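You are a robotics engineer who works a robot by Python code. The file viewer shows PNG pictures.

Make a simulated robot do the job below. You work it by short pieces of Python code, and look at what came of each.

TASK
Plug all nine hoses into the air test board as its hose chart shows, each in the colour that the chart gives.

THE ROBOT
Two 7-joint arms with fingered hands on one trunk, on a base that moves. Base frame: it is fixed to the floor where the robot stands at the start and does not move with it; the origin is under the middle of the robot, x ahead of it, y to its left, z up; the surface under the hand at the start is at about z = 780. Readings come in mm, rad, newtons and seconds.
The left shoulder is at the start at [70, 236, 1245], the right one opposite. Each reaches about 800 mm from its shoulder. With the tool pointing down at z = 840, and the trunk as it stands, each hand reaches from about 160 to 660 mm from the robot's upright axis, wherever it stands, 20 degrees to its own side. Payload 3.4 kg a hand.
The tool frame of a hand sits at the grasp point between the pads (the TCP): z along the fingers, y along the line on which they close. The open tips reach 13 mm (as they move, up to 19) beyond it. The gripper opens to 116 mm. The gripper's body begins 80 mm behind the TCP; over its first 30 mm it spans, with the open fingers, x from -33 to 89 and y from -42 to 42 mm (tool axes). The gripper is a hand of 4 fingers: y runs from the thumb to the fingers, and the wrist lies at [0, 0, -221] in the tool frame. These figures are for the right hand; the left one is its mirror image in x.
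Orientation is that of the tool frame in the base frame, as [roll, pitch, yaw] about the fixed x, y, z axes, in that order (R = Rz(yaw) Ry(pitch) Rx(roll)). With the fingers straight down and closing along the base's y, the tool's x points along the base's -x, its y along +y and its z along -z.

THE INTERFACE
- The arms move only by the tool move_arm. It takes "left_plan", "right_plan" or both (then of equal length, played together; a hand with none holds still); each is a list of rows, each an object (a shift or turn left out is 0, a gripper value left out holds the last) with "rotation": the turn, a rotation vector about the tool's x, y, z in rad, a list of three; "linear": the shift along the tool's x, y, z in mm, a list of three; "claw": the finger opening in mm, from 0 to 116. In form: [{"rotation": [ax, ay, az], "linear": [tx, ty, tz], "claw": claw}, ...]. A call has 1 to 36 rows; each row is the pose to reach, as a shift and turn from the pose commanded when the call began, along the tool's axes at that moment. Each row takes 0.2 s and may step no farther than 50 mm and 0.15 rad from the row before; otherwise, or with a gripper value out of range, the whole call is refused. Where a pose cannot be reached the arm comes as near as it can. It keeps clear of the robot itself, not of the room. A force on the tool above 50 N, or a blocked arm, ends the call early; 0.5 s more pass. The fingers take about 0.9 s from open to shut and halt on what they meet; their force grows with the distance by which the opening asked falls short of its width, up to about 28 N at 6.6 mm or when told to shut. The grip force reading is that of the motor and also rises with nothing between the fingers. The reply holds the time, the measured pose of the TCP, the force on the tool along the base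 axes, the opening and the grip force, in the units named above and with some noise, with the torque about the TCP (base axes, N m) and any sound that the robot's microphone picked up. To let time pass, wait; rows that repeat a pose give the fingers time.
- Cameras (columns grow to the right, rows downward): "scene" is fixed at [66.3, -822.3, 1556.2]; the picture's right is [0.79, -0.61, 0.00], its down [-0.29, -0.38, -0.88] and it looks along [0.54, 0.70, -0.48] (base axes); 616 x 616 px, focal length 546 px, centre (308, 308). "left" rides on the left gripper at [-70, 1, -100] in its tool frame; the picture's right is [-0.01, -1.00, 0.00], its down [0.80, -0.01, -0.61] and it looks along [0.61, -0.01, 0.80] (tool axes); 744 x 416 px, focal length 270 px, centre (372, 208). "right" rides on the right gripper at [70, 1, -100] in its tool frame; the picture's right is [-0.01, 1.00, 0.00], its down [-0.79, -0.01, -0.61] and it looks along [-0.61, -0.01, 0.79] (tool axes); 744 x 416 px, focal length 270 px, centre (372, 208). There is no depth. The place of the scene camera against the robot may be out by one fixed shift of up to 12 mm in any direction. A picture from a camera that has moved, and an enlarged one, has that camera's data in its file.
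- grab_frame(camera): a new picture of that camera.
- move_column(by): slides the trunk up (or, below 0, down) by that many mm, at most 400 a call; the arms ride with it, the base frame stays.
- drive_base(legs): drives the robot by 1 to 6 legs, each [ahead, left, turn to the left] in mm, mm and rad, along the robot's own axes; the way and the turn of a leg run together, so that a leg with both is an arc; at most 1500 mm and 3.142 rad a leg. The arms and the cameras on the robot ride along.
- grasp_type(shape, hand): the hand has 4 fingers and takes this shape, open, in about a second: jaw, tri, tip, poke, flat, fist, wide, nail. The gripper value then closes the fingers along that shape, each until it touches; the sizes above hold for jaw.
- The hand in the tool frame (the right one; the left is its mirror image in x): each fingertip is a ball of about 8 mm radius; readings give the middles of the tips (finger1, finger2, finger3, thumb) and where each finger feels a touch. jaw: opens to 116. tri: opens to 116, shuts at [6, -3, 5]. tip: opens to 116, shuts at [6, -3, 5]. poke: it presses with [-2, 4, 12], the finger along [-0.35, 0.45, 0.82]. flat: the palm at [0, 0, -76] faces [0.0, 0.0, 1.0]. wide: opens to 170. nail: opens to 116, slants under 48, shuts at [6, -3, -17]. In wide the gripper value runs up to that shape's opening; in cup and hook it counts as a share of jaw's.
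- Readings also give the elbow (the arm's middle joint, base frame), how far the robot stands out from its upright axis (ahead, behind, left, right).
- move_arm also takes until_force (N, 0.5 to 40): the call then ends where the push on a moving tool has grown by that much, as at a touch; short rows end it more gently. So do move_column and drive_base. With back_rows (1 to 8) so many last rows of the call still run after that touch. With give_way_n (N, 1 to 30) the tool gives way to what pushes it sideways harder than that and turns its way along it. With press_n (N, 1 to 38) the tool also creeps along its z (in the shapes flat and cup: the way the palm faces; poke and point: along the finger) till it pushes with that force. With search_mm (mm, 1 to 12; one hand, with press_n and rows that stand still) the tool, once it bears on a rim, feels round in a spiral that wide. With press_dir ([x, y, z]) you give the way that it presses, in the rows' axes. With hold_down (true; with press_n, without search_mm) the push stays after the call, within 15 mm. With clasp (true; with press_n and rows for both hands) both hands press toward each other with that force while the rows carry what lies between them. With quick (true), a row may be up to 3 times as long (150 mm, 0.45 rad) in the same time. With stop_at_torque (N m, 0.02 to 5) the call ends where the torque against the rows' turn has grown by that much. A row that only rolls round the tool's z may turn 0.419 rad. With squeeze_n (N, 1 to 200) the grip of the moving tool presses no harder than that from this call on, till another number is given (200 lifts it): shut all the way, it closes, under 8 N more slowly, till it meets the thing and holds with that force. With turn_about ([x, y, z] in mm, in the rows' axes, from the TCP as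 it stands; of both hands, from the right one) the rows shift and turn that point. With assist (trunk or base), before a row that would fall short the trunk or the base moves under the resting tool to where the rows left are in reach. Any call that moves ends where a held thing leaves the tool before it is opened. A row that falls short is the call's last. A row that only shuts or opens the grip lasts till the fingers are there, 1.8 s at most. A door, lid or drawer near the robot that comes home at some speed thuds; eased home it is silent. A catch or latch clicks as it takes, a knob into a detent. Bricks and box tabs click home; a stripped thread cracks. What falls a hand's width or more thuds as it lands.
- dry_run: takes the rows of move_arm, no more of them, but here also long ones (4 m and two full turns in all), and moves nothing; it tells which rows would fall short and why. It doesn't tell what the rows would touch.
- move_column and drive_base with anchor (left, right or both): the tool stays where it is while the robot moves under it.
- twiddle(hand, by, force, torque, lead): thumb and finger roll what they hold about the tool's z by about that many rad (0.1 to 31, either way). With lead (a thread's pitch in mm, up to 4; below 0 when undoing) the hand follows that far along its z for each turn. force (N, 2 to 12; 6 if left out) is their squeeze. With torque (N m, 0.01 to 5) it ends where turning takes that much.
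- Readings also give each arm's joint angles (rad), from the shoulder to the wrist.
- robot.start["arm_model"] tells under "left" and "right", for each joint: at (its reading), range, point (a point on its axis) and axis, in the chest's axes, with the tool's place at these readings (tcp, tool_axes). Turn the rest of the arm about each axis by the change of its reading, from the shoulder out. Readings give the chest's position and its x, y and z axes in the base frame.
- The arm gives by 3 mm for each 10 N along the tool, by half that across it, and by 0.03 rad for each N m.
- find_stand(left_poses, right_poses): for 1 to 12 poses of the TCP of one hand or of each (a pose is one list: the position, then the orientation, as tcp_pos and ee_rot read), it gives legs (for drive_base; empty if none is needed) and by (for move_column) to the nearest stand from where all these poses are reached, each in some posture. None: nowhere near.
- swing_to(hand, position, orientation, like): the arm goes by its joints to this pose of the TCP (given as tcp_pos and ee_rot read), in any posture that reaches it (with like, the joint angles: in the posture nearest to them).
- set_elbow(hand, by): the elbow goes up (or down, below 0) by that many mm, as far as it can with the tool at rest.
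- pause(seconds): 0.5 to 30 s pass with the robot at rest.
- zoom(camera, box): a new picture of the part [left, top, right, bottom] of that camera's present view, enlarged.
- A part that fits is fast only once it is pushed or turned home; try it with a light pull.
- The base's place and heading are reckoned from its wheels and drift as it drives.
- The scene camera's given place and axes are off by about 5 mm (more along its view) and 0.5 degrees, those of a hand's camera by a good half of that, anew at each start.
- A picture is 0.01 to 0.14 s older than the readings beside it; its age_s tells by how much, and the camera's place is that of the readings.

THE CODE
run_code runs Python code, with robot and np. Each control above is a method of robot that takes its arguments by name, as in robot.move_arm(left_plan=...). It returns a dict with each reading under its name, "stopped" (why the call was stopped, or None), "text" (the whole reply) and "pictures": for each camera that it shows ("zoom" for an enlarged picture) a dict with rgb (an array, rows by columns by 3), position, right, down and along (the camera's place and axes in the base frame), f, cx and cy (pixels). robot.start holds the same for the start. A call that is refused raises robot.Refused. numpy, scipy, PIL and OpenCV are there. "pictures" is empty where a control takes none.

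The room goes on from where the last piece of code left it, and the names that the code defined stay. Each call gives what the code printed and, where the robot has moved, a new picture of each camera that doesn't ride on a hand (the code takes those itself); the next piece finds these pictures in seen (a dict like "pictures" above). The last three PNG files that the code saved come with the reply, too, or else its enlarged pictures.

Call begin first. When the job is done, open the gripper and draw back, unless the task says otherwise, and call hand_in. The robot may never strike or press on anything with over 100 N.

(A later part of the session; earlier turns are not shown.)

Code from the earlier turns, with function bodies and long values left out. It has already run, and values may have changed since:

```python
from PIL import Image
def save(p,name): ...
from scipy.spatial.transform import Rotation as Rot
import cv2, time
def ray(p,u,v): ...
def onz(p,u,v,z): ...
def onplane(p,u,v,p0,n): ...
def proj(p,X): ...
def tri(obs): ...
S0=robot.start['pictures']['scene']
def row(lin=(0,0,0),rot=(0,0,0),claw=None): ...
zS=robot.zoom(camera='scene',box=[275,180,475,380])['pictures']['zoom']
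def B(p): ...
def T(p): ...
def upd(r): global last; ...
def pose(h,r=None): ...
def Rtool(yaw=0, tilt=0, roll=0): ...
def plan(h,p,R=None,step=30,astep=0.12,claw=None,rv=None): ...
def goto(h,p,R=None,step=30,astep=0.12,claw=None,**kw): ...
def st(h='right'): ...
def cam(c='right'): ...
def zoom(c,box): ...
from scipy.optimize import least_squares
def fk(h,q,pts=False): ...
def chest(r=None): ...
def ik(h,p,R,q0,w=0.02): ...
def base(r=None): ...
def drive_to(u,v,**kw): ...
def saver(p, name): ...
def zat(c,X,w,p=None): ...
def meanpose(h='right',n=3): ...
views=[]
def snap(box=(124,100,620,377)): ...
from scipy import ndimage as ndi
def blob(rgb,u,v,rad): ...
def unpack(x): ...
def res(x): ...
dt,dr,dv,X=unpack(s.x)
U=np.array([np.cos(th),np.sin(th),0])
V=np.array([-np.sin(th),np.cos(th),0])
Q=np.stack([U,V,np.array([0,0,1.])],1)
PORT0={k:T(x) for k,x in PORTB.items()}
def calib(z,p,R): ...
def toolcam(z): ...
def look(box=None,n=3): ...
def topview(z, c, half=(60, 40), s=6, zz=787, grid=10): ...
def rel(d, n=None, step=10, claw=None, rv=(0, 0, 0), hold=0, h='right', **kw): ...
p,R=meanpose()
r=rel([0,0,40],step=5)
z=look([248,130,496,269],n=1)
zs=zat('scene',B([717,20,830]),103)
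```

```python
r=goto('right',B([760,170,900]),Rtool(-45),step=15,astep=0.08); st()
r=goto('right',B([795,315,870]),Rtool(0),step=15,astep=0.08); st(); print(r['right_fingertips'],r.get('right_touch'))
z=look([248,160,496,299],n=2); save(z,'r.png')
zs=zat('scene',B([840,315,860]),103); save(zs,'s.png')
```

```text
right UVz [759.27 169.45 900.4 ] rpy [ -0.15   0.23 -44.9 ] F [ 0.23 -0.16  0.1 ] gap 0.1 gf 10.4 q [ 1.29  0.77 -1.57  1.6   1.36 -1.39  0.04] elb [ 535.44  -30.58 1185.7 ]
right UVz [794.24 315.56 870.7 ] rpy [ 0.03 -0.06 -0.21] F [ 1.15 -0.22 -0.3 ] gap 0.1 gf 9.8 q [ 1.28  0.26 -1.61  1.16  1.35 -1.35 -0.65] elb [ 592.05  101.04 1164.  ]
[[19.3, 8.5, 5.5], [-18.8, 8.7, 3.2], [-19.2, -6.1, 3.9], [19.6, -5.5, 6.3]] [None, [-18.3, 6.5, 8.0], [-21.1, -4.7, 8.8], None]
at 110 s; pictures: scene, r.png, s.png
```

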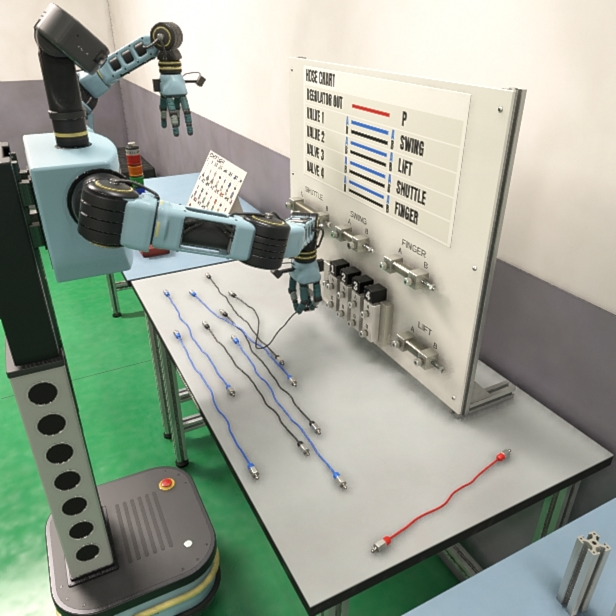

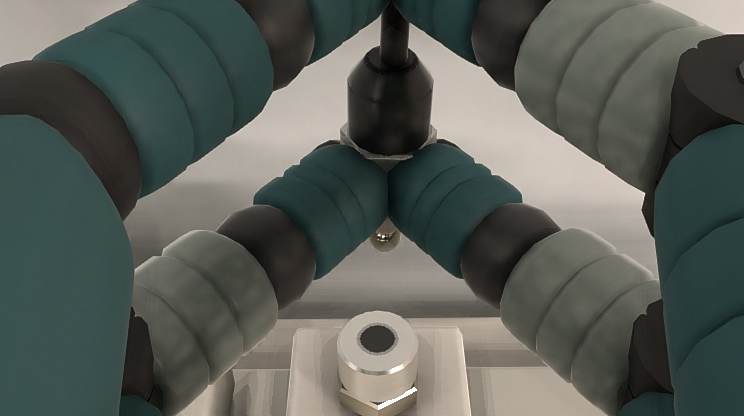

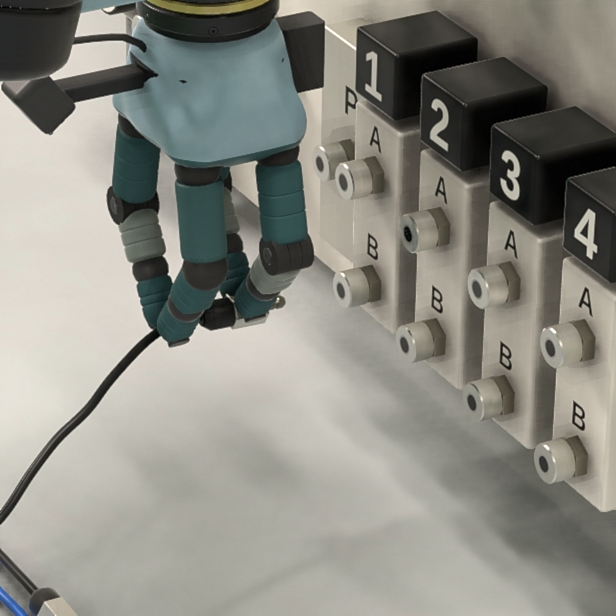

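```python
so={'1A':(342,180),'1B':(340,287),'2A':(408,234),'2B':(404,343),'3A':(475,288),'3B':(471,401),'4A':(549,347),'4B':(542,463),'P':(319,163)}
SO=[(zs,k,*blob(zs['rgb'],u+.5,v+.5,4.5)[:2]) for k,(u,v) in so.items()]
for k,(u,v) in {'LB':(436,562),'LA':(368,505),'FB':(405,313),'FA':(330,264),'SwB':(229,201),'SwA':(178,169),'ShB':(113,127),'ShA':(37,78),'OUT':(57,251)}.items():
    a,b,rr=blob(zS['rgb'],u+.5,v+.5,3); print(k,round(a-u,1),round(b-v,1),round(rr,1),end='; '); SO.append((zS,k,a,b))
Ms0=np.stack([S0['right'],S0['down'],S0['along']],1); Ms0=Rot.from_matrix(Ms0).as_matrix()
def sres(x):
    M=Ms0@Rot.from_rotvec(x[3:]).as_matrix(); o=[]
    for z_,k,a,b in SO:
        c=M.T@(B(PORT0[k])-S0['position']-x[:3]); o+=[(z_['cx']+z_['f']*c[0]/c[2]-a)*1300/z_['f'],(z_['cy']+z_['f']*c[1]/c[2]-b)*1300/z_['f']]
    return np.r_[np.array(o)/0.2,x[:3]/20,x[3:]/0.02]
s=least_squares(sres,np.zeros(6),loss='soft_l1'); print(s.x[:3],np.degrees(s.x[3:]),(s.fun[:-6]*0.2).round(1))
Ms=Ms0@Rot.from_rotvec(s.x[3:]).as_matrix(); ps=S0['position']+s.x[:3]
def scal(z):
    z=dict(z); z['position']=ps; z['right'],z['down'],z['along']=Ms[:,0],Ms[:,1],Ms[:,2]; return z
zs=scal(zs); print('scene cam UV',T(ps))
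def intool(X,z): return z['tR'].T@(X-z['tp'])
X1,e=tri([(z,385,236),(zs,279,301)]); print('ball',T(X1),intool(X1,z),e)
X2,e=tri([(z,393,57),(zs,201,320)]); print('collar end',T(X2),intool(X2,z),e)
for uv in [(324,14),(324,62),(303,66),(283,22)]:
    Xb=onplane(zs,*uv,z['tp']-V*8,V); print(uv,intool(Xb,z))
for uv in [(358,50),(413,62),(413,124),(358,112)]:
    print('solenoid', T(onplane(zs,*uv,B([878,0,0]),U)))
```

```text
LB -3.5 1.3 3.8; LA -3.1 3.2 3.6; FB -3.9 1.9 3.8; FA -4.7 2.1 4.0; SwB -2.3 1.7 3.2; SwA -2.5 0.8 2.8; ShB -3.5 0.3 2.7; ShA -2.3 1.2 2.3; OUT -1.4 1.7 2.2; [16.08 -1.82 -7.09] [-0.12 -0.37 -0.5 ] [ 0.   0.1 -0.1  0.   0.   0.   0.   0.   0.2  0.1  0.1  0.1  0.2  0.2  0.2  0.2 -0.  -0.  -0.5 -0.4 -0.1 -0.1 -0.5 -0.2 -0.  -0.   0.4  0.2  0.2
  0.  -0.  -0.2 -0.3 -0.4 -0.2 -0.1]
scene cam UV [ 214.92 -799.86 1549.11]
ball [830.69 316.35 859.28] [-36.51   1.04  11.41] [0.3, 0.3]
collar end [792.48 317.76 858.7 ] [ 1.7   2.3  11.95] [0.3, 0.3]
(324, 14) [ -51.83   -7.73 -127.44]
(324, 62) [ -52.29   -7.74 -105.14]
(303, 66) [ -42.06   -7.78 -105.39]
(283, 22) [ -32.08   -7.81 -127.7 ]
solenoid [878.   333.18 964.76]
solenoid [878.   286.68 977.64]
solenoid [878.   284.92 949.28]
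solenoid [878.   331.78 935.41]
at 110 s; pictures: none, as the robot has not moved
```

```python
cv=[calib(vw['z'],vw['p']+dv[i,:3],vw['R']@Rot.from_rotvec(dv[i,3:]).as_matrix()) for i,vw in enumerate(views)]
X_,e=tri([(cv[3],1196-744,582-416),(zs,358,50)]); print('coil top-left front',T(X_),e)
X_,e=tri([(cv[3],1151-744,582-416),(zs,394,64)]); print('coil top-right front',T(X_),e)
X_,e=tri([(cv[3],1151-744,611-416),(zs,477,39)]); print('coil top-right back',T(X_),e)
X_,e=tri([(cv[3],1149-744,554-416),(zs,392,131)]); print('valve top-right front',T(X_),e)
X_,e=tri([(cv[9],427,57),(cv[2],517,516-416),(cv[10],1251-744,73)]); print('gauge',T(X_),e)
X_,e=tri([(cv[9],473,43),(cv[2],544,498-416)]); print('screw',T(X_),e)
```

```text
coil top-left front [879.95 333.24 967.6 ] [3.4, 3.4]
coil top-right front [874.17 295.29 974.67] [0.7, 0.7]
coil top-right back [916.24 297.15 976.25] [0.2, 0.2]
valve top-right front [874.66 295.41 943.26] [1.1, 1.1]
gauge [870.85 575.03 909.56] [0.2, 0.6, 0.5]
screw [923.32 636.62 826.79] [0.1, 0.1]
at 110 s; pictures: none, as the robot has not moved
```

```python
PORT={k:v.copy() for k,v in PORT0.items()}
ball=np.array([-36.5,1.0,11.4])
def holeerr(k,ball,n=3,box=(310,205,434,274),show=True):
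    z=look(box,n=n); Pk=B(PORT[k]); u,v=proj(z,Pk); d=np.dot(Pk-z['position'],z['along'])
    a,b,rr=blob(z['rgb'],u,v,3.2*z['f']/d)
    H=T(onplane(z,a,b,Pk,U)); bw=T(z['tp']+z['tR']@ball)
    if show:
        im=np.array(z['rgb']); cv2.drawMarker(im,(int(a),int(b)),(0,255,0),0,14); cv2.drawMarker(im,tuple(int(x) for x in proj(z,B(bw))),(255,0,0),0,14); Image.fromarray(im).save('r.png')
    print('hole seen-model',H-PORT[k],'r mm',round(rr*d/z['f'],2),'hole-ball',H-bw)
    return H-bw
R=Rtool(0,4)
r=goto('right',B(PORT['1B']-[12,0,0])-R@ball,R,step=8); st()
e=holeerr('1B',ball)
```

```text
right UVz [812.75 312.72 867.9 ] rpy [-0.26 -4.07 -0.16] F [-0.21  0.07  0.  ] gap 0.1 gf 9.8 q [ 1.28  0.26 -1.62  1.15  1.3  -1.3  -0.65] elb [ 589.7    98.72 1164.8 ]
hole seen-model [ 0.   -0.46  1.25] r mm 3.23 hole-ball [11.22  0.57 -0.32]
at 112 s; pictures: scene, r.png
```

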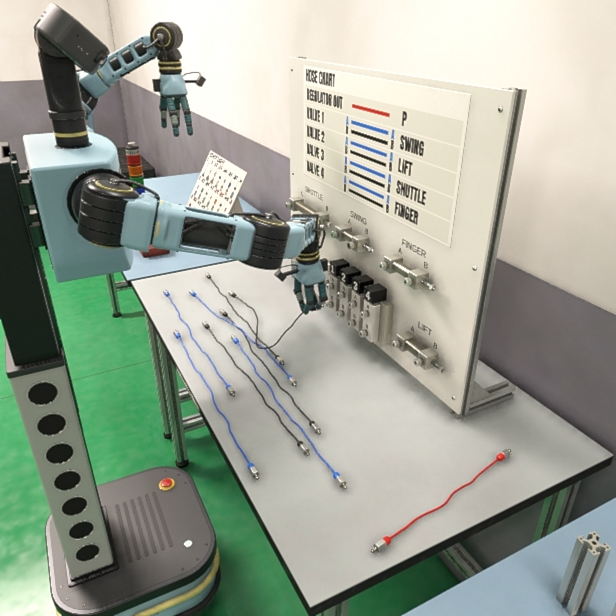

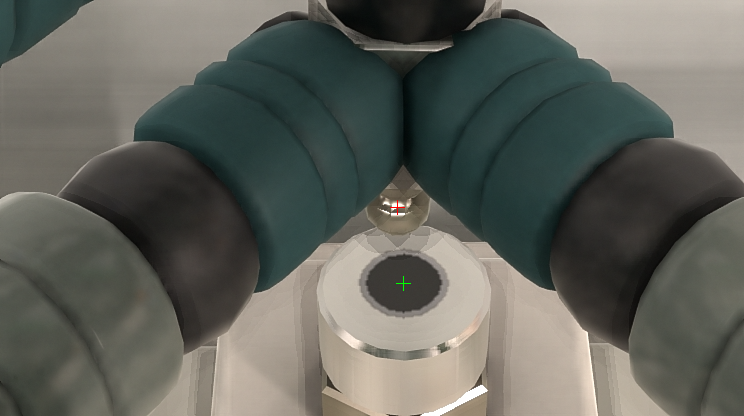

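```python
def sounds(r):
    return [l for l in r['text'].split('\n') if 'sound' in l.lower() or 'click' in l.lower() or 'heard' in l.lower() or 'thud' in l.lower()]
def mf(r,h='right'): return T(r.get(h+'_mean force',r[h+'_ft_force']))
r=rel([6,0.5,0],step=2)
for i in range(7):
    r=rel([2,0,0],step=1,hold=3,until_force=6); p,R=pose('right')
    print(i,'ball-port',T(p+R@ball)-PORT['1B'],'F',mf(r),'tq',T(r['right_ft_torque']),r['right_fingertips'][1:3],r.get('right_touch'),sounds(r))
    if r['stopped'] or mf(r)[0]<-5: break
save(zoom('right',(310,190,434,259)),'r.png'); save(zat('scene',B(PORT['1B']-[15,0,0]),60),'s.png')
```

```text
0 ball-port [-3.97 -0.15 -0.05] F [-0.05 -0.2  -0.08] tq [ 0.04  0.02 -0.01] [[-18.8, 8.7, 3.2], [-19.2, -6.1, 3.9]] [None, [-18.0, 6.8, 7.9], [-20.7, -5.5, 7.9], None] []
1 ball-port [-1.49 -1.67 -0.45] F [ 0.25 -0.39 -0.05] tq [ 0.01 -0.04 -0.02] [[-18.8, 8.7, 3.2], [-19.2, -6.1, 3.9]] [None, [-18.0, 6.7, 7.4], [-20.4, -4.7, 8.3], None] []
2 ball-port [-0.59 -1.01  0.45] F [-0.93 -0.22 -0.79] tq [-0.01  0.04  0.01] [[-18.8, 8.7, 3.2], [-19.2, -6.1, 3.9]] [None, [-18.8, 7.2, 7.6], [-21.2, -4.9, 8.8], None] []
3 ball-port [ 0.79  0.33 -0.29] F [-2.77 -0.67 -0.89] tq [-0.04  0.02  0.  ] [[-18.8, 8.7, 3.2], [-19.2, -6.1, 3.9]] [None, [-18.1, 6.8, 7.5], [-21.3, -5.5, 8.0], None] []
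4 ball-port [2.55 0.12 0.81] F [-3.95 -0.4  -0.57] tq [ 0.    0.05 -0.05] [[-18.8, 8.7, 3.2], [-19.2, -6.1, 3.9]] [None, [-18.0, 7.0, 7.7], [-21.2, -5.2, 7.2], None] []
5 ball-port [ 3.62  0.39 -0.19] F [-6.79 -0.33  0.58] tq [ 0.01  0.05 -0.04] [[-18.8, 8.7, 3.2], [-19.2, -6.1, 3.9]] [None, [-18.8, 6.8, 9.2], [-20.9, -4.8, 7.9], None] []
at 121 s; pictures: scene, r.png, s.png
```

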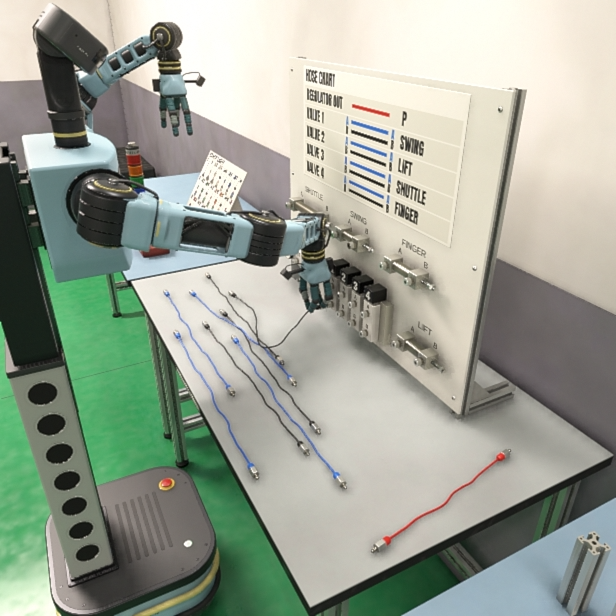

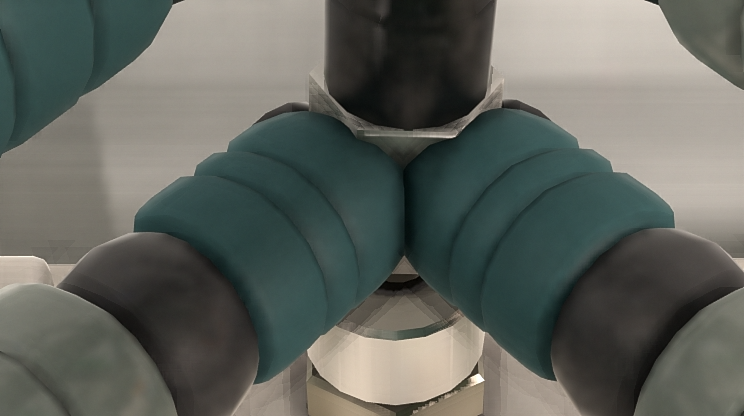

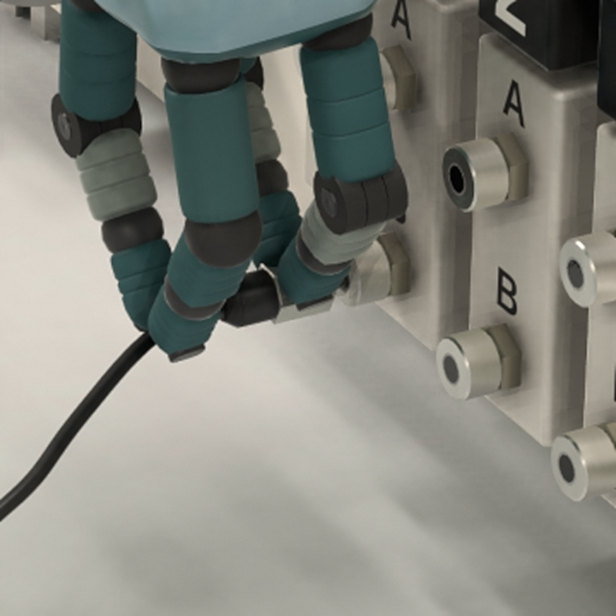

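```python
for i in range(8):
    r=rel([1.5,0,0],n=1,hold=3); p,R=pose('right')
    print(i,'ball-port',T(p+R@ball)-PORT['1B'],'F',mf(r),'tq',T(r['right_ft_torque']),r['right_fingertips'][1:3],r.get('right_touch'),sounds(r))
    if r['stopped'] or mf(r)[0]<-16 or sounds(r): break
print(r.keys())
save(zoom('right',(310,170,434,239)),'r.png'); save(zat('scene',B(PORT['1B']-[15,0,0]),60),'s.png')
```

```text
0 ball-port [ 5.13 -0.1  -1.19] F [-8.11 -0.81  0.3 ] tq [-0.01  0.04 -0.03] [[-18.8, 8.7, 3.2], [-19.2, -6.1, 3.9]] [None, [-18.6, 6.4, 8.5], [-21.1, -5.0, 7.9], None] []
1 ball-port [ 3.91  1.61 -0.46] F [-10.7   -0.57   0.18] tq [0.01 0.08 0.01] [[-18.8, 8.7, 3.2], [-19.2, -6.1, 3.9]] [None, [-18.0, 6.5, 7.3], [-20.9, -4.6, 8.8], None] []
2 ball-port [6.02 0.53 0.34] F [-11.65  -0.28   1.37] tq [-0.01  0.06  0.01] [[-18.8, 8.7, 3.2], [-19.2, -6.1, 3.9]] [None, [-17.9, 6.5, 6.6], [-20.6, -4.8, 7.9], None] []
3 ball-port [7.54 1.12 1.  ] F [-13.37  -0.98   0.37] tq [0.   0.05 0.  ] [[-18.8, 8.7, 3.2], [-19.2, -6.1, 3.9]] [None, [-19.6, 6.5, 6.6], [-21.3, -5.0, 8.3], None] []
4 ball-port [10.63  0.84 -0.16] F [-11.08  -0.59   1.23] tq [-0.03  0.04  0.04] [[-18.8, 8.7, 3.2], [-19.2, -6.1, 3.9]] [None, [-19.7, 5.9, 7.1], [-21.2, -5.3, 8.3], None] ['heard: snap']
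dict_keys(['stopped', 'text', 't', 'left_tcp_pos', 'left_ee_rot', 'left_ft_force', 'left_mean force', 'left_ft_torque', 'left_finger_gap', 'left_gripper_force', 'left_shape', 'left_fingertips', 'left_joint angles', 'left_elbow', 'right_tcp_pos', 'right_ee_rot', 'right_ft_force', 'right_mean force', 'right_ft_torque', 'right_finger_gap', 'right_gripper_force', 'right_shape', 'right_fingertips', 'right_touch', 'right_joint angles', 'right_elbow', "right joints allow a turn about the tool's z of", 'trunk travel left (down, up)', 'robot x, y, heading', 'stands out', 'chest position', 'chest axes', 'heard', 'pictures'])
at 125 s; pictures: scene, r.png, s.png
```

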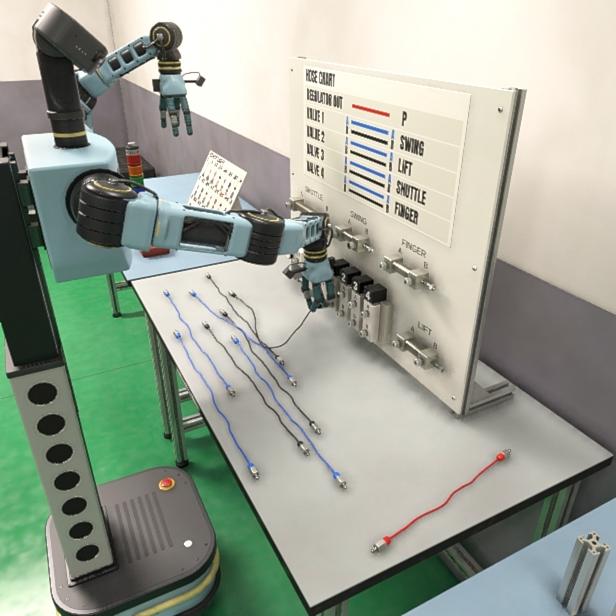

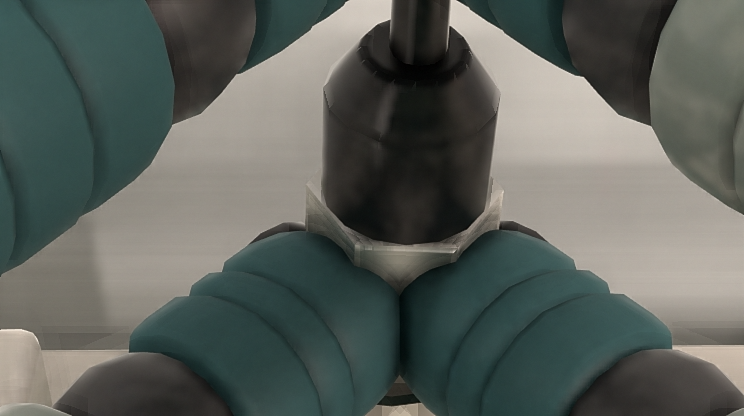

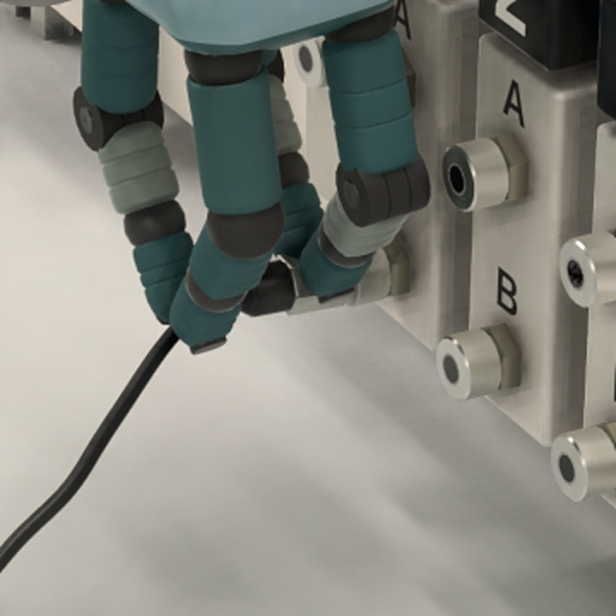

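```python
for i in range(8):
    r=rel([-1.5,0,0],n=1,hold=3); p,R=pose('right')
    print(i,'ball-port',T(p+R@ball)-PORT['1B'],'F',mf(r),sounds(r))
    if r['stopped'] or mf(r)[0]>4 or sounds(r): break
r=rel([2,0,0],n=1,hold=2); print(mf(r))
r=rel([0,0,0],n=1,claw=26,hold=2); print(r['right_fingertips'],r.get('right_touch'),mf(r))
r=rel([-25,0,12],step=5,until_force=5); r=rel([-30,0,40],step=15); st()
save(zoom('right',(248,130,496,269)),'r.png'); save(zat('scene',B(PORT['1B']-[40,0,0]),80),'s.png')
```

```text
0 ball-port [10.34  0.89 -0.28] F [-6.82 -0.08  0.88] []
1 ball-port [10.18  0.79 -0.24] F [-4.34 -0.99  0.8 ] []
2 ball-port [9.72 0.49 0.23] F [-0.33  0.2  -0.52] []
3 ball-port [8.72 1.12 1.87] F [ 3.45  0.92 -0.73] []
4 ball-port [8.29 1.18 1.77] F [ 5.69 -0.16 -0.94] []
[ 2.86 -0.18 -0.91]
[[18.6, 21.2, 3.7], [-19.3, 21.5, 4.7], [-19.1, -21.1, 4.6], [19.6, -20.8, 5.2]] None [ 0.37 -0.49 -0.06]
right UVz [778.31 313.24 918.5 ] rpy [ 0.03 -4.13 -0.21] F [-1.09 -0.18  0.4 ] gap 26.8 gf 0.1 q [ 1.36  0.38 -1.61  1.45  1.32 -1.4  -0.49] elb [ 588.23   62.   1187.1 ]
at 135 s; pictures: scene, r.png, s.png
```

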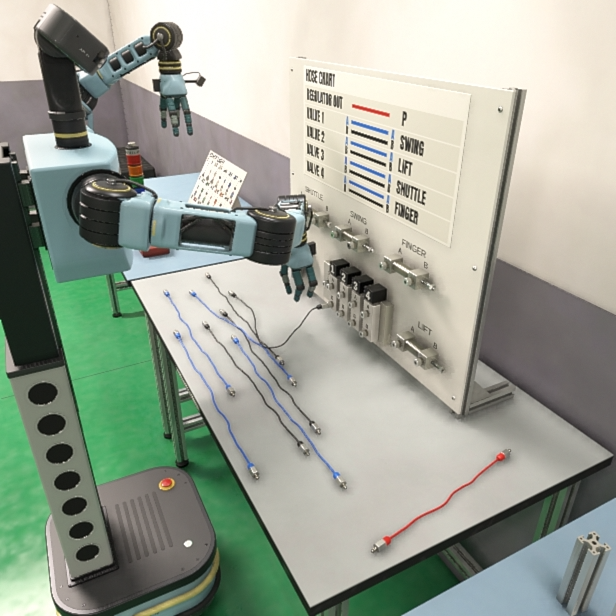

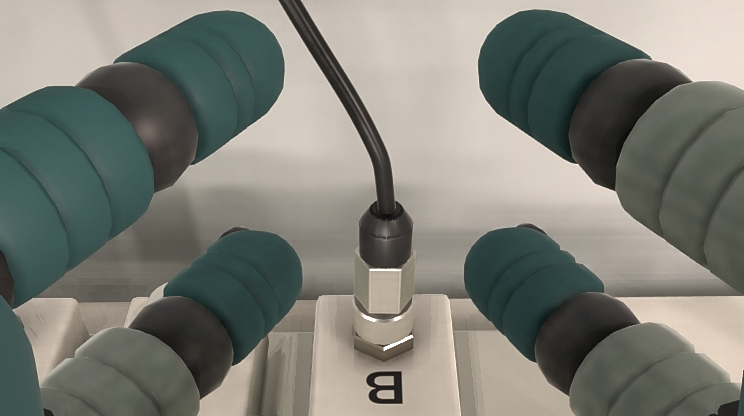

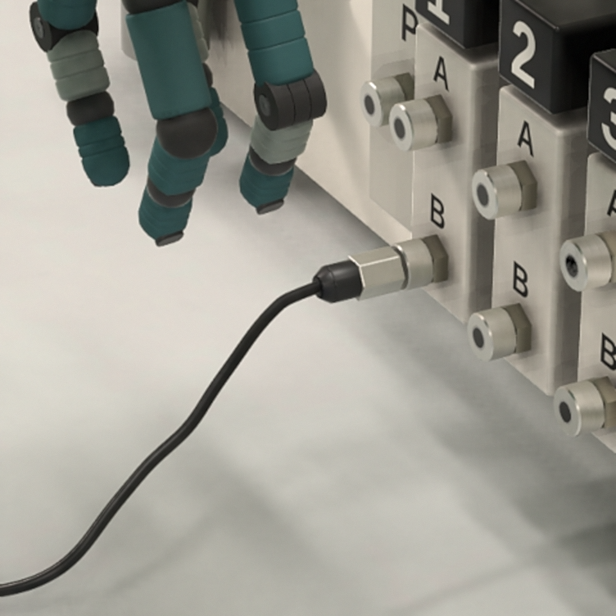

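```python
ZP=786.7
def overview(name='t.png',c=(660,300),half=(560,230),s=1.2):
    z=scal(zoom('scene',[130,230,530,616] if False else [140,210,540,610]))
    im,_=topview(z,c,half,s,ZP,grid=50); Image.fromarray(im).save(name); return z
r=goto('right',B([640,380,1130]),Rtool(0,-10),claw=116); st()
z=look(); im,_=topview(z,(660,380),(520,230),1.3,ZP,50); Image.fromarray(im).save('t.png')
```

```text
right UVz [ 638.7   378.98 1132.7 ] rpy [-0.09  9.63  0.24] F [-0.59 -0.71 -0.1 ] gap 115.4 gf 0.1 q [ 1.7   0.28 -1.38  1.68  1.9  -1.8  -0.13] elb [ 595.53   89.14 1283.7 ]
at 139 s; pictures: scene, t.png
```

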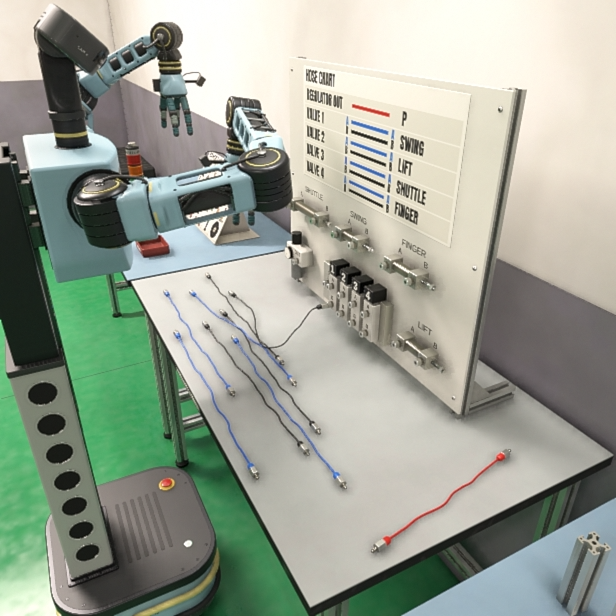

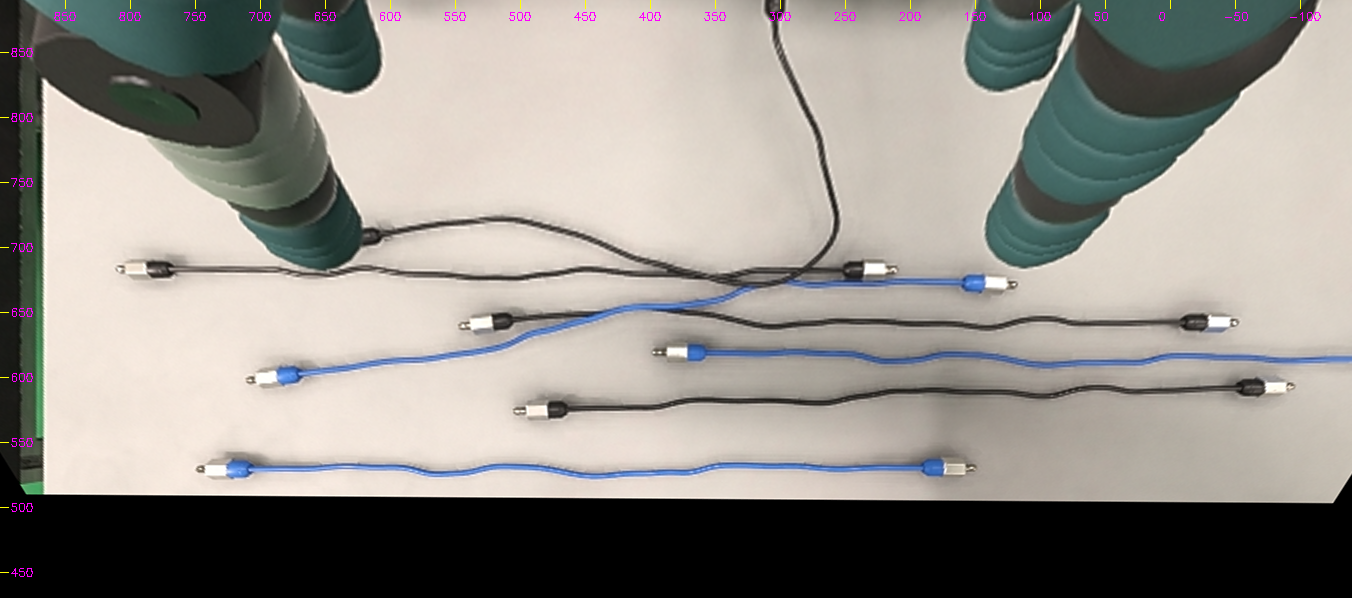

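```python
OFF=np.zeros(3); psT=T(ps); MsT=Q.T@Ms
def scal(z):
    z=dict(z); M=Q@MsT; z['position']=B(psT+OFF); z['right'],z['down'],z['along']=M[:,0],M[:,1],M[:,2]; return z
z=scal(zoom('scene',[360,430,530,570]))
print(z['rgb'].shape)
for uv in [(45,492),(75,472),(108,447),(497,160),(528,138),(543,129)]: print(T(onz(z,*uv,ZP)))
r=goto('right',B([640,200,1000]),Rtool(-60),claw=36); st()
r=drive_to(260,20); st()
r=goto('right',B([620,-300,900]),Rtool(-168)); st()
```

```text
(616, 616, 3)
[ 582.16 -331.2   786.7 ]
[ 599.86 -328.77  786.7 ]
[ 620.7  -324.71  786.7 ]
[ 911.06 -271.6   786.7 ]
[ 938.22 -267.03  786.7 ]
[ 950.68 -265.71  786.7 ]
right UVz [638.56 201.   997.7 ] rpy [ -0.09  -0.06 -59.97] F [-0.92 -0.56  0.7 ] gap 35.2 gf 0.0 q [ 1.55  0.99 -1.62  2.21  1.52 -1.52  0.68] elb [ 501.22  -74.52 1237.3 ]
base (array([260.36,   9.14]), -0.159) None
right UVz [ 639.84 -166.96  998.1 ] rpy [ -0.21   0.11 -58.94] F [-0.1  -0.62  0.1 ] gap 35.8 gf 0.2 q [ 1.55  0.99 -1.62  2.21  1.52 -1.52  0.68] elb [ 508.02 -442.79 1236.7 ]
right UVz [ 619.82 -299.87  899.6 ] rpy [  -0.21    0.   -167.75] F [ 0.64 -0.2  -0.5 ] gap 35.8 gf 0.0 q [ 1.25  1.41 -1.65  2.19  1.29 -1.28  2.18] elb [ 402.43 -492.77 1215.5 ]
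at 148 s; pictures: scene, 202_zoom.png
```

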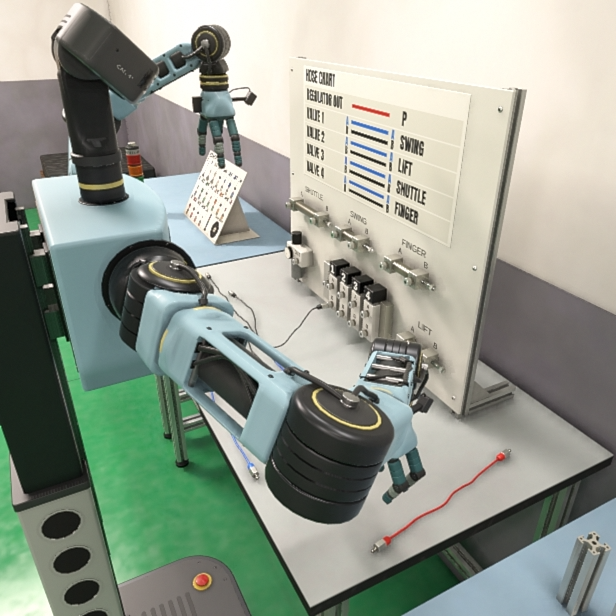

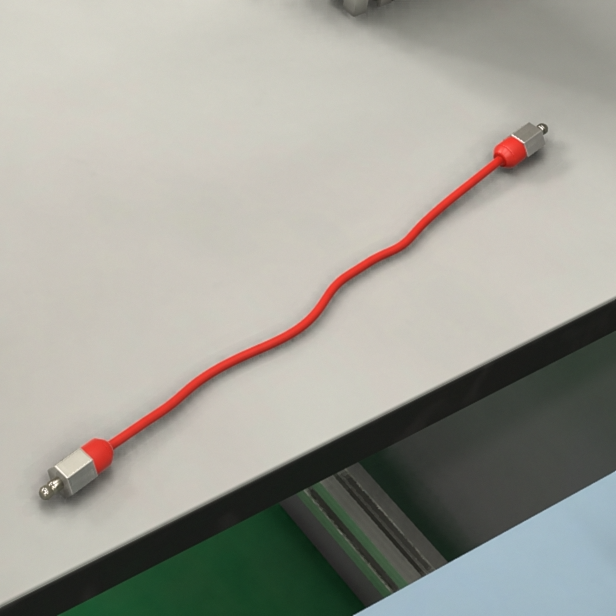

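```python
ang=np.linspace(0,2*np.pi,24,endpoint=False)
def ring(s,r,n=None,ph=0):
    a=ang if n is None else np.arange(n)*2*np.pi/n+ph
    return np.stack([np.full(len(a),s),r*np.cos(a),r*np.sin(a)],1)
SB=16.7; SE=-21.6
M_col=np.r_[ring(-8,7.1),ring(-17.6,7.1),ring(SE,4.0)]
M_hose=np.r_[ring(SE,2.25),ring(SE-6,2.25)]
M_hex=np.r_[ring(-8,8.3,6),ring(8,8.3,6)]
M_ball=np.concatenate([ring(SB+3*np.sin(t),3*np.cos(t)) for t in np.linspace(-1.4,1.4,7)])
def pframe(c,yaw,pitch=0):
    return np.asarray(c,float),Rot.from_euler('ZY',[yaw,-pitch],degrees=True).as_matrix()
def hull(z,M,c,Rp):
    uv=proj(z,(c+M@Rp.T)@Q.T).astype(np.float32); return cv2.convexHull(uv)[:,0]
def cscore(rgb,col):
    f=cv2.GaussianBlur(np.asarray(rgb).astype(np.float32),(0,0),1.0); r,g,b=f[...,0],f[...,1],f[...,2]; s=f.sum(2)+1
    if col=='red': return np.clip(((r-g)/s-0.10)/0.12,0,1)
    if col=='blue': return np.clip(((b-r)/s-0.06)/0.12,0,1)*np.clip(((b-g)/s-0.03)/0.05,0,1)
    return np.clip((105-f.mean(2))/45,0,1)*np.clip((0.07-(g-r)/s)/0.04,0,1)*np.clip((0.15-(b-r)/s)/0.05,0,1)
def contour(h,n=48):
    h=np.r_[h,h[:1]].astype(float); d=np.linalg.norm(np.diff(h,axis=0),axis=1); cs=np.r_[0,np.cumsum(d)]
    t=(np.arange(n)+.5)*cs[-1]/n; i=np.clip(np.searchsorted(cs,t)-1,0,len(d)-1)
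    e=(h[i+1]-h[i])/d[i,None]; P=h[i]+e*(t-cs[i])[:,None]; N=np.stack([e[:,1],-e[:,0]],1)
    if np.mean(np.sum(N*(P-P.mean(0)),1))<0: N=-N
    return P,N
def samp(im,P): return ndi.map_coordinates(im,[P[:,1]-.5,P[:,0]-.5],order=1,mode='nearest')
from scipy.optimize import minimize
def overlay(z,c,Rp,im=None):
    im=np.array(z['rgb']) if im is None else im
    for M,cl in ((M_col,(0,255,0)),(M_hose,(0,255,0)),(M_hex,(255,0,255)),(M_ball,(255,255,0))):
        cv2.polylines(im,[np.round((hull(z,M,c,Rp)-.5)*16).astype(np.int32)],True,cl,1,cv2.LINE_AA,4)
    return im
def fitplug(z,c0,yaw0,col,rng_=12,zp=None):
    zp=ZP+OFF[2] if zp is None else zp
    sc=cscore(z['rgb'],col); g=np.asarray(z['rgb']).astype(np.float32).mean(2)
    ppm=z['f']/np.dot(B([c0[0],c0[1],zp])-z['position'],z['along'])
    gs=cv2.GaussianBlur(g,(0,0),0.2*ppm); gx=cv2.Sobel(gs,cv2.CV_32F,1,0)/8*ppm; gy=cv2.Sobel(gs,cv2.CV_32F,0,1)/8*ppm
    def score(x,scs,w,edge):
        c,Rp=pframe([x[0],x[1],zp],x[2])
        P,N=contour(hull(z,M_col,c,Rp)); s=np.mean(samp(scs,P-N*w*ppm)-samp(scs,P+N*w*ppm))
        P,N=contour(hull(z,M_hose,c,Rp),20); s+=0.25*np.mean(samp(scs,P-N*min(w,1)*ppm)-samp(scs,P+N*w*ppm))
        if edge:
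            P,N=contour(hull(z,M_hex,c,Rp),40); s+=0.35*np.mean(np.tanh(np.abs(samp(gx,P)*N[:,0]+samp(gy,P)*N[:,1])/40))
            P,N=contour(hull(z,M_ball,c,Rp),20); s+=0.35*np.mean(np.tanh((samp(gx,P)*N[:,0]+samp(gy,P)*N[:,1])/40))
        return s
    s1=cv2.GaussianBlur(sc,(0,0),1.0*ppm); s2=cv2.GaussianBlur(sc,(0,0),0.25*ppm)
    G=[(score((c0[0]+a,c0[1]+b,yaw0),s1,2,0),c0[0]+a,c0[1]+b) for a in np.arange(-rng_,rng_+.1,2) for b in np.arange(-rng_,rng_+.1,2)]
    _,a,b=max(G); cc=np.array([a,b])-14*np.array([np.cos(np.radians(yaw0)),np.sin(np.radians(yaw0))]); best=None
    def full(y): return np.r_[y[:2]+14*np.array([np.cos(np.radians(y[2])),np.sin(np.radians(y[2]))]),y[2]]
    for dy in (-24,-16,-8,0,8,16,24):
        y0=np.r_[cc,yaw0+dy]
        o=minimize(lambda y:-score(full(y),s2,0.7,1),y0,method='Nelder-Mead',options=dict(initial_simplex=y0+np.r_[np.zeros((1,3)),np.diag([1.5,1.5,4])],xatol=.03,fatol=1e-3))
        if best is None or o.fun<best.fun: best=o
    x=full(best.x); return x,-best.fun,overlay(z,*pframe([x[0],x[1],zp],x[2]))
def dirv(yaw): return np.array([np.cos(np.radians(yaw)),np.sin(np.radians(yaw)),0])
def goyaw(p,yaw,tilt=0,roll=0,**kw):
    # go there, turning the way that the wrist allows (yaw is not wrapped)
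    global YAW
    p0=T(pose('right')[0]); n=int(np.ceil(abs(yaw-YAW)/100)) or 1; y0=YAW
    for i in range(1,n+1):
        r=goto('right',B(p0+(np.asarray(p)-p0)*i/n),Rtool(y0+(yaw-y0)*i/n,tilt,roll),**kw)
        if r['stopped']: break
        YAW=y0+(yaw-y0)*i/n
    return r
YAW=-168
def hover(c,yaw,col,h=825,claw=36,rng_=12):
    goyaw(np.r_[c[:2],h]-19*dirv(yaw)-(h-825)*0*dirv(yaw),yaw,claw=claw)
    return seeplug(c,yaw,col,rng_)
def seeplug(c,yaw,col,rng_=12,zp=None):
    p,R=pose('right'); u,v=proj(calib(dict(f=270.2,cx=372,cy=208),p,R),B([c[0],c[1],ZP]))
    z=look((u-110,v-70,u+110,v+53),n=2)
    x,s,im=fitplug(z,c,yaw,col,rng_,zp); Image.fromarray(im).save('r.png'); print('plug',x,'score',round(s,2)); 
    global zl; zl=z
    return x
t0=time.time(); x=hover((600,-328),-170,'red'); print(time.time()-t0)
```

```text
plug [ 604.   -326.04 -169.4 ] score 1.34
5.121625185012817
at 150 s; pictures: scene, r.png
```

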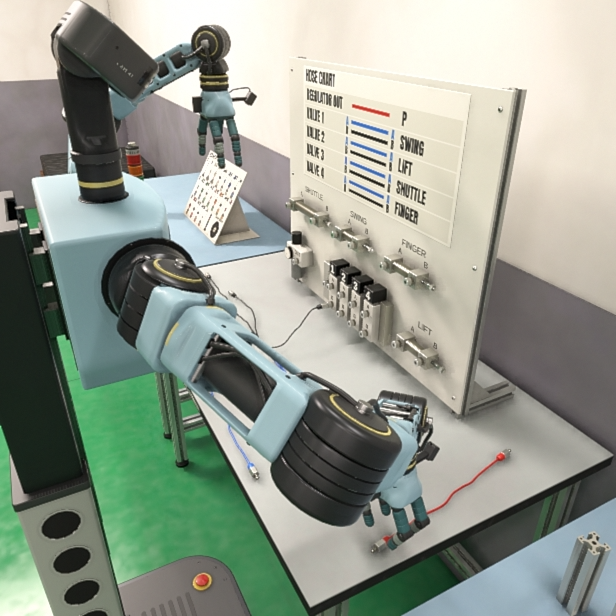

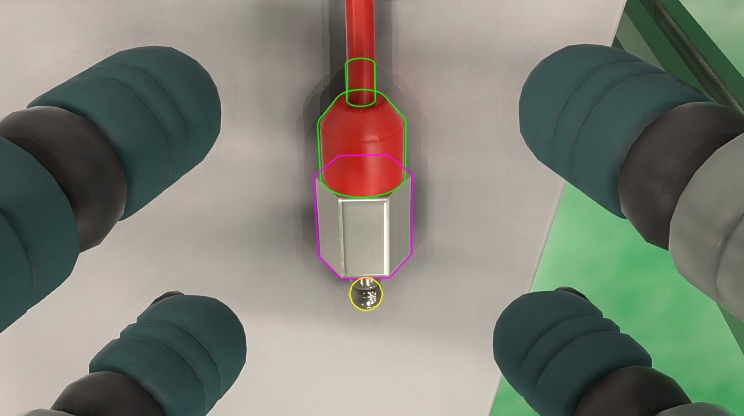

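```python
def grasp(x,col,claw=28,lift=35):
    global YAW
    yaw=x[2]; d=dirv(yaw); side=np.array([-d[1],d[0],0])
    goyaw(np.r_[x[:2],806+OFF[2]]-19.5*d-0.8*side,yaw,claw=claw,step=10)
    x=seeplug(x,yaw,col,4)
    err=np.r_[x[:2],0]-19.5*dirv(x[2])-0.8*side-T(zl['tp']); err[2]=0
    dyaw=(x[2]-Rot.from_matrix(Q.T@zl['tR']@np.diag([-1.,1,-1])).as_euler('xyz',degrees=True)[2]+180)%360-180
    print('corr',err,round(dyaw,1)); 
    if np.linalg.norm(err)>5 or abs(dyaw)>10: print('too far off'); return None
    rel(err+[0,0,-3],n=2,rv=(0,0,np.radians(dyaw)),claw=24); YAW+=dyaw
    r=rel([0,0,-14],step=1.5,until_force=3); pz=pose('right')[0][2]; print('touch z',pz,r.get('right_touch'))
    if pz>796.5+OFF[2]: print('stopped high'); return None
    r=upd(robot.move_arm(right_plan=[row(claw=0),row(claw=0)],squeeze_n=10)); print(r['right_fingertips'][1:3],r.get('right_touch'),mf(r))
    r=rel([0,0,lift],step=5,hold=2); print(r['right_fingertips'][1:3],r.get('right_touch'),mf(r),r['right_gripper_force'])
    return r
r=grasp(x,'red')
z=look([290,130,454,262],n=1); save(z,'h.png'); print(z['rgb'].shape)
zs=scal(zat('scene',z['tp']+z['tR']@[-15,0,10],50)); save(zs,'s.png')
```

```text
plug [ 604.7  -327.18 -169.44] score 1.51
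corr [ 0.73 -1.23  0.  ] 0.1
STOP: stopped in row 10 (right hand): the force on the tool changed by as much as was asked; the commanded pose now lies on the row's line, as far along as the tool got
touch z 793.5 [None, None, [-19.4, -21.8, 14.1], [15.1, -22.4, 14.5]]
[[-18.7, 14.7, 4.7], [-19.1, -14.9, 4.9]] [[18.3, 9.9, 14.1], None, [-19.1, -12.7, 9.6], [17.0, -10.2, 14.4]] [0.09 0.23 1.75]
[[-18.9, 6.3, 2.4], [-18.7, -5.3, 1.7]] None [ 0.01 -0.01 -0.21] 10.0
(416, 744, 3)
at 159 s; pictures: scene, r.png, h.png, s.png
```

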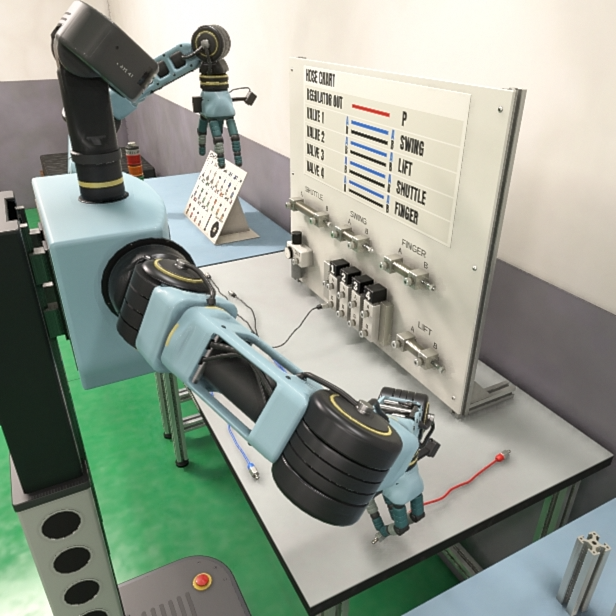

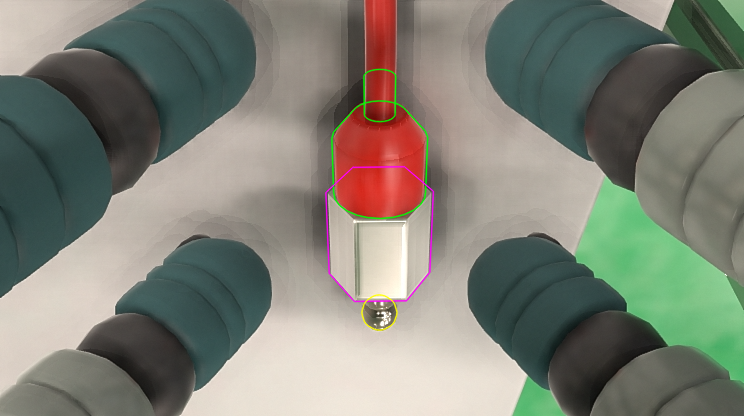

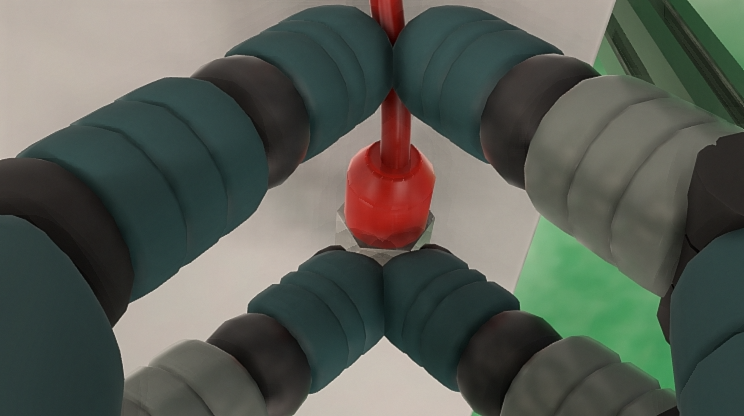

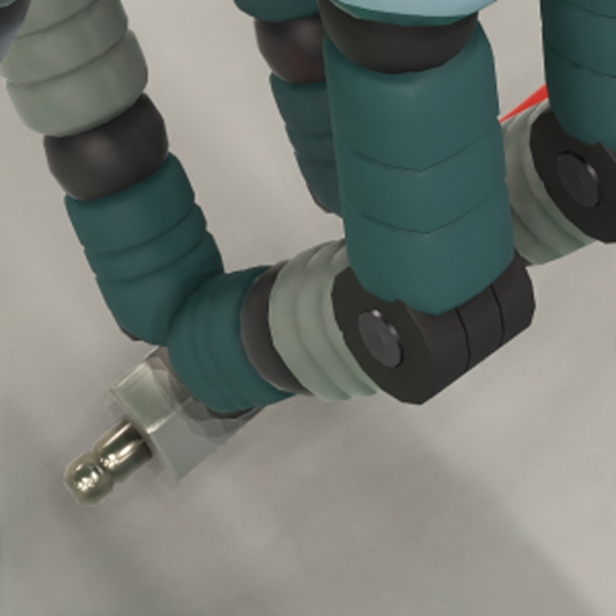

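```python
r=upd(robot.pause(seconds=1)); print(r['right_fingertips'],r.get('right_touch'),mf(r),r['right_gripper_force']); st()
z=look([248,130,496,269],n=1); save(z,'h.png')
zs=scal(zat('scene',z['tp']+z['tR']@[-15,0,10],80)); save(zs,'s.png')
```

```text
[[19.1, 8.0, 5.7], [-18.9, 6.3, 2.4], [-18.7, -5.3, 1.7], [19.0, -5.5, 6.2]] None [ 0.23  0.11 -0.06] 9.5
right UVz [ 623.04 -323.15  827.  ] rpy [   0.15    0.23 -169.52] F [-0.72  0.08 -0.7 ] gap 0.0 gf 9.5 q [ 1.13  1.34 -1.74  2.01  1.19 -1.09  2.17] elb [ 411.38 -488.66 1199.5 ]
at 161 s; pictures: scene, h.png, s.png
```

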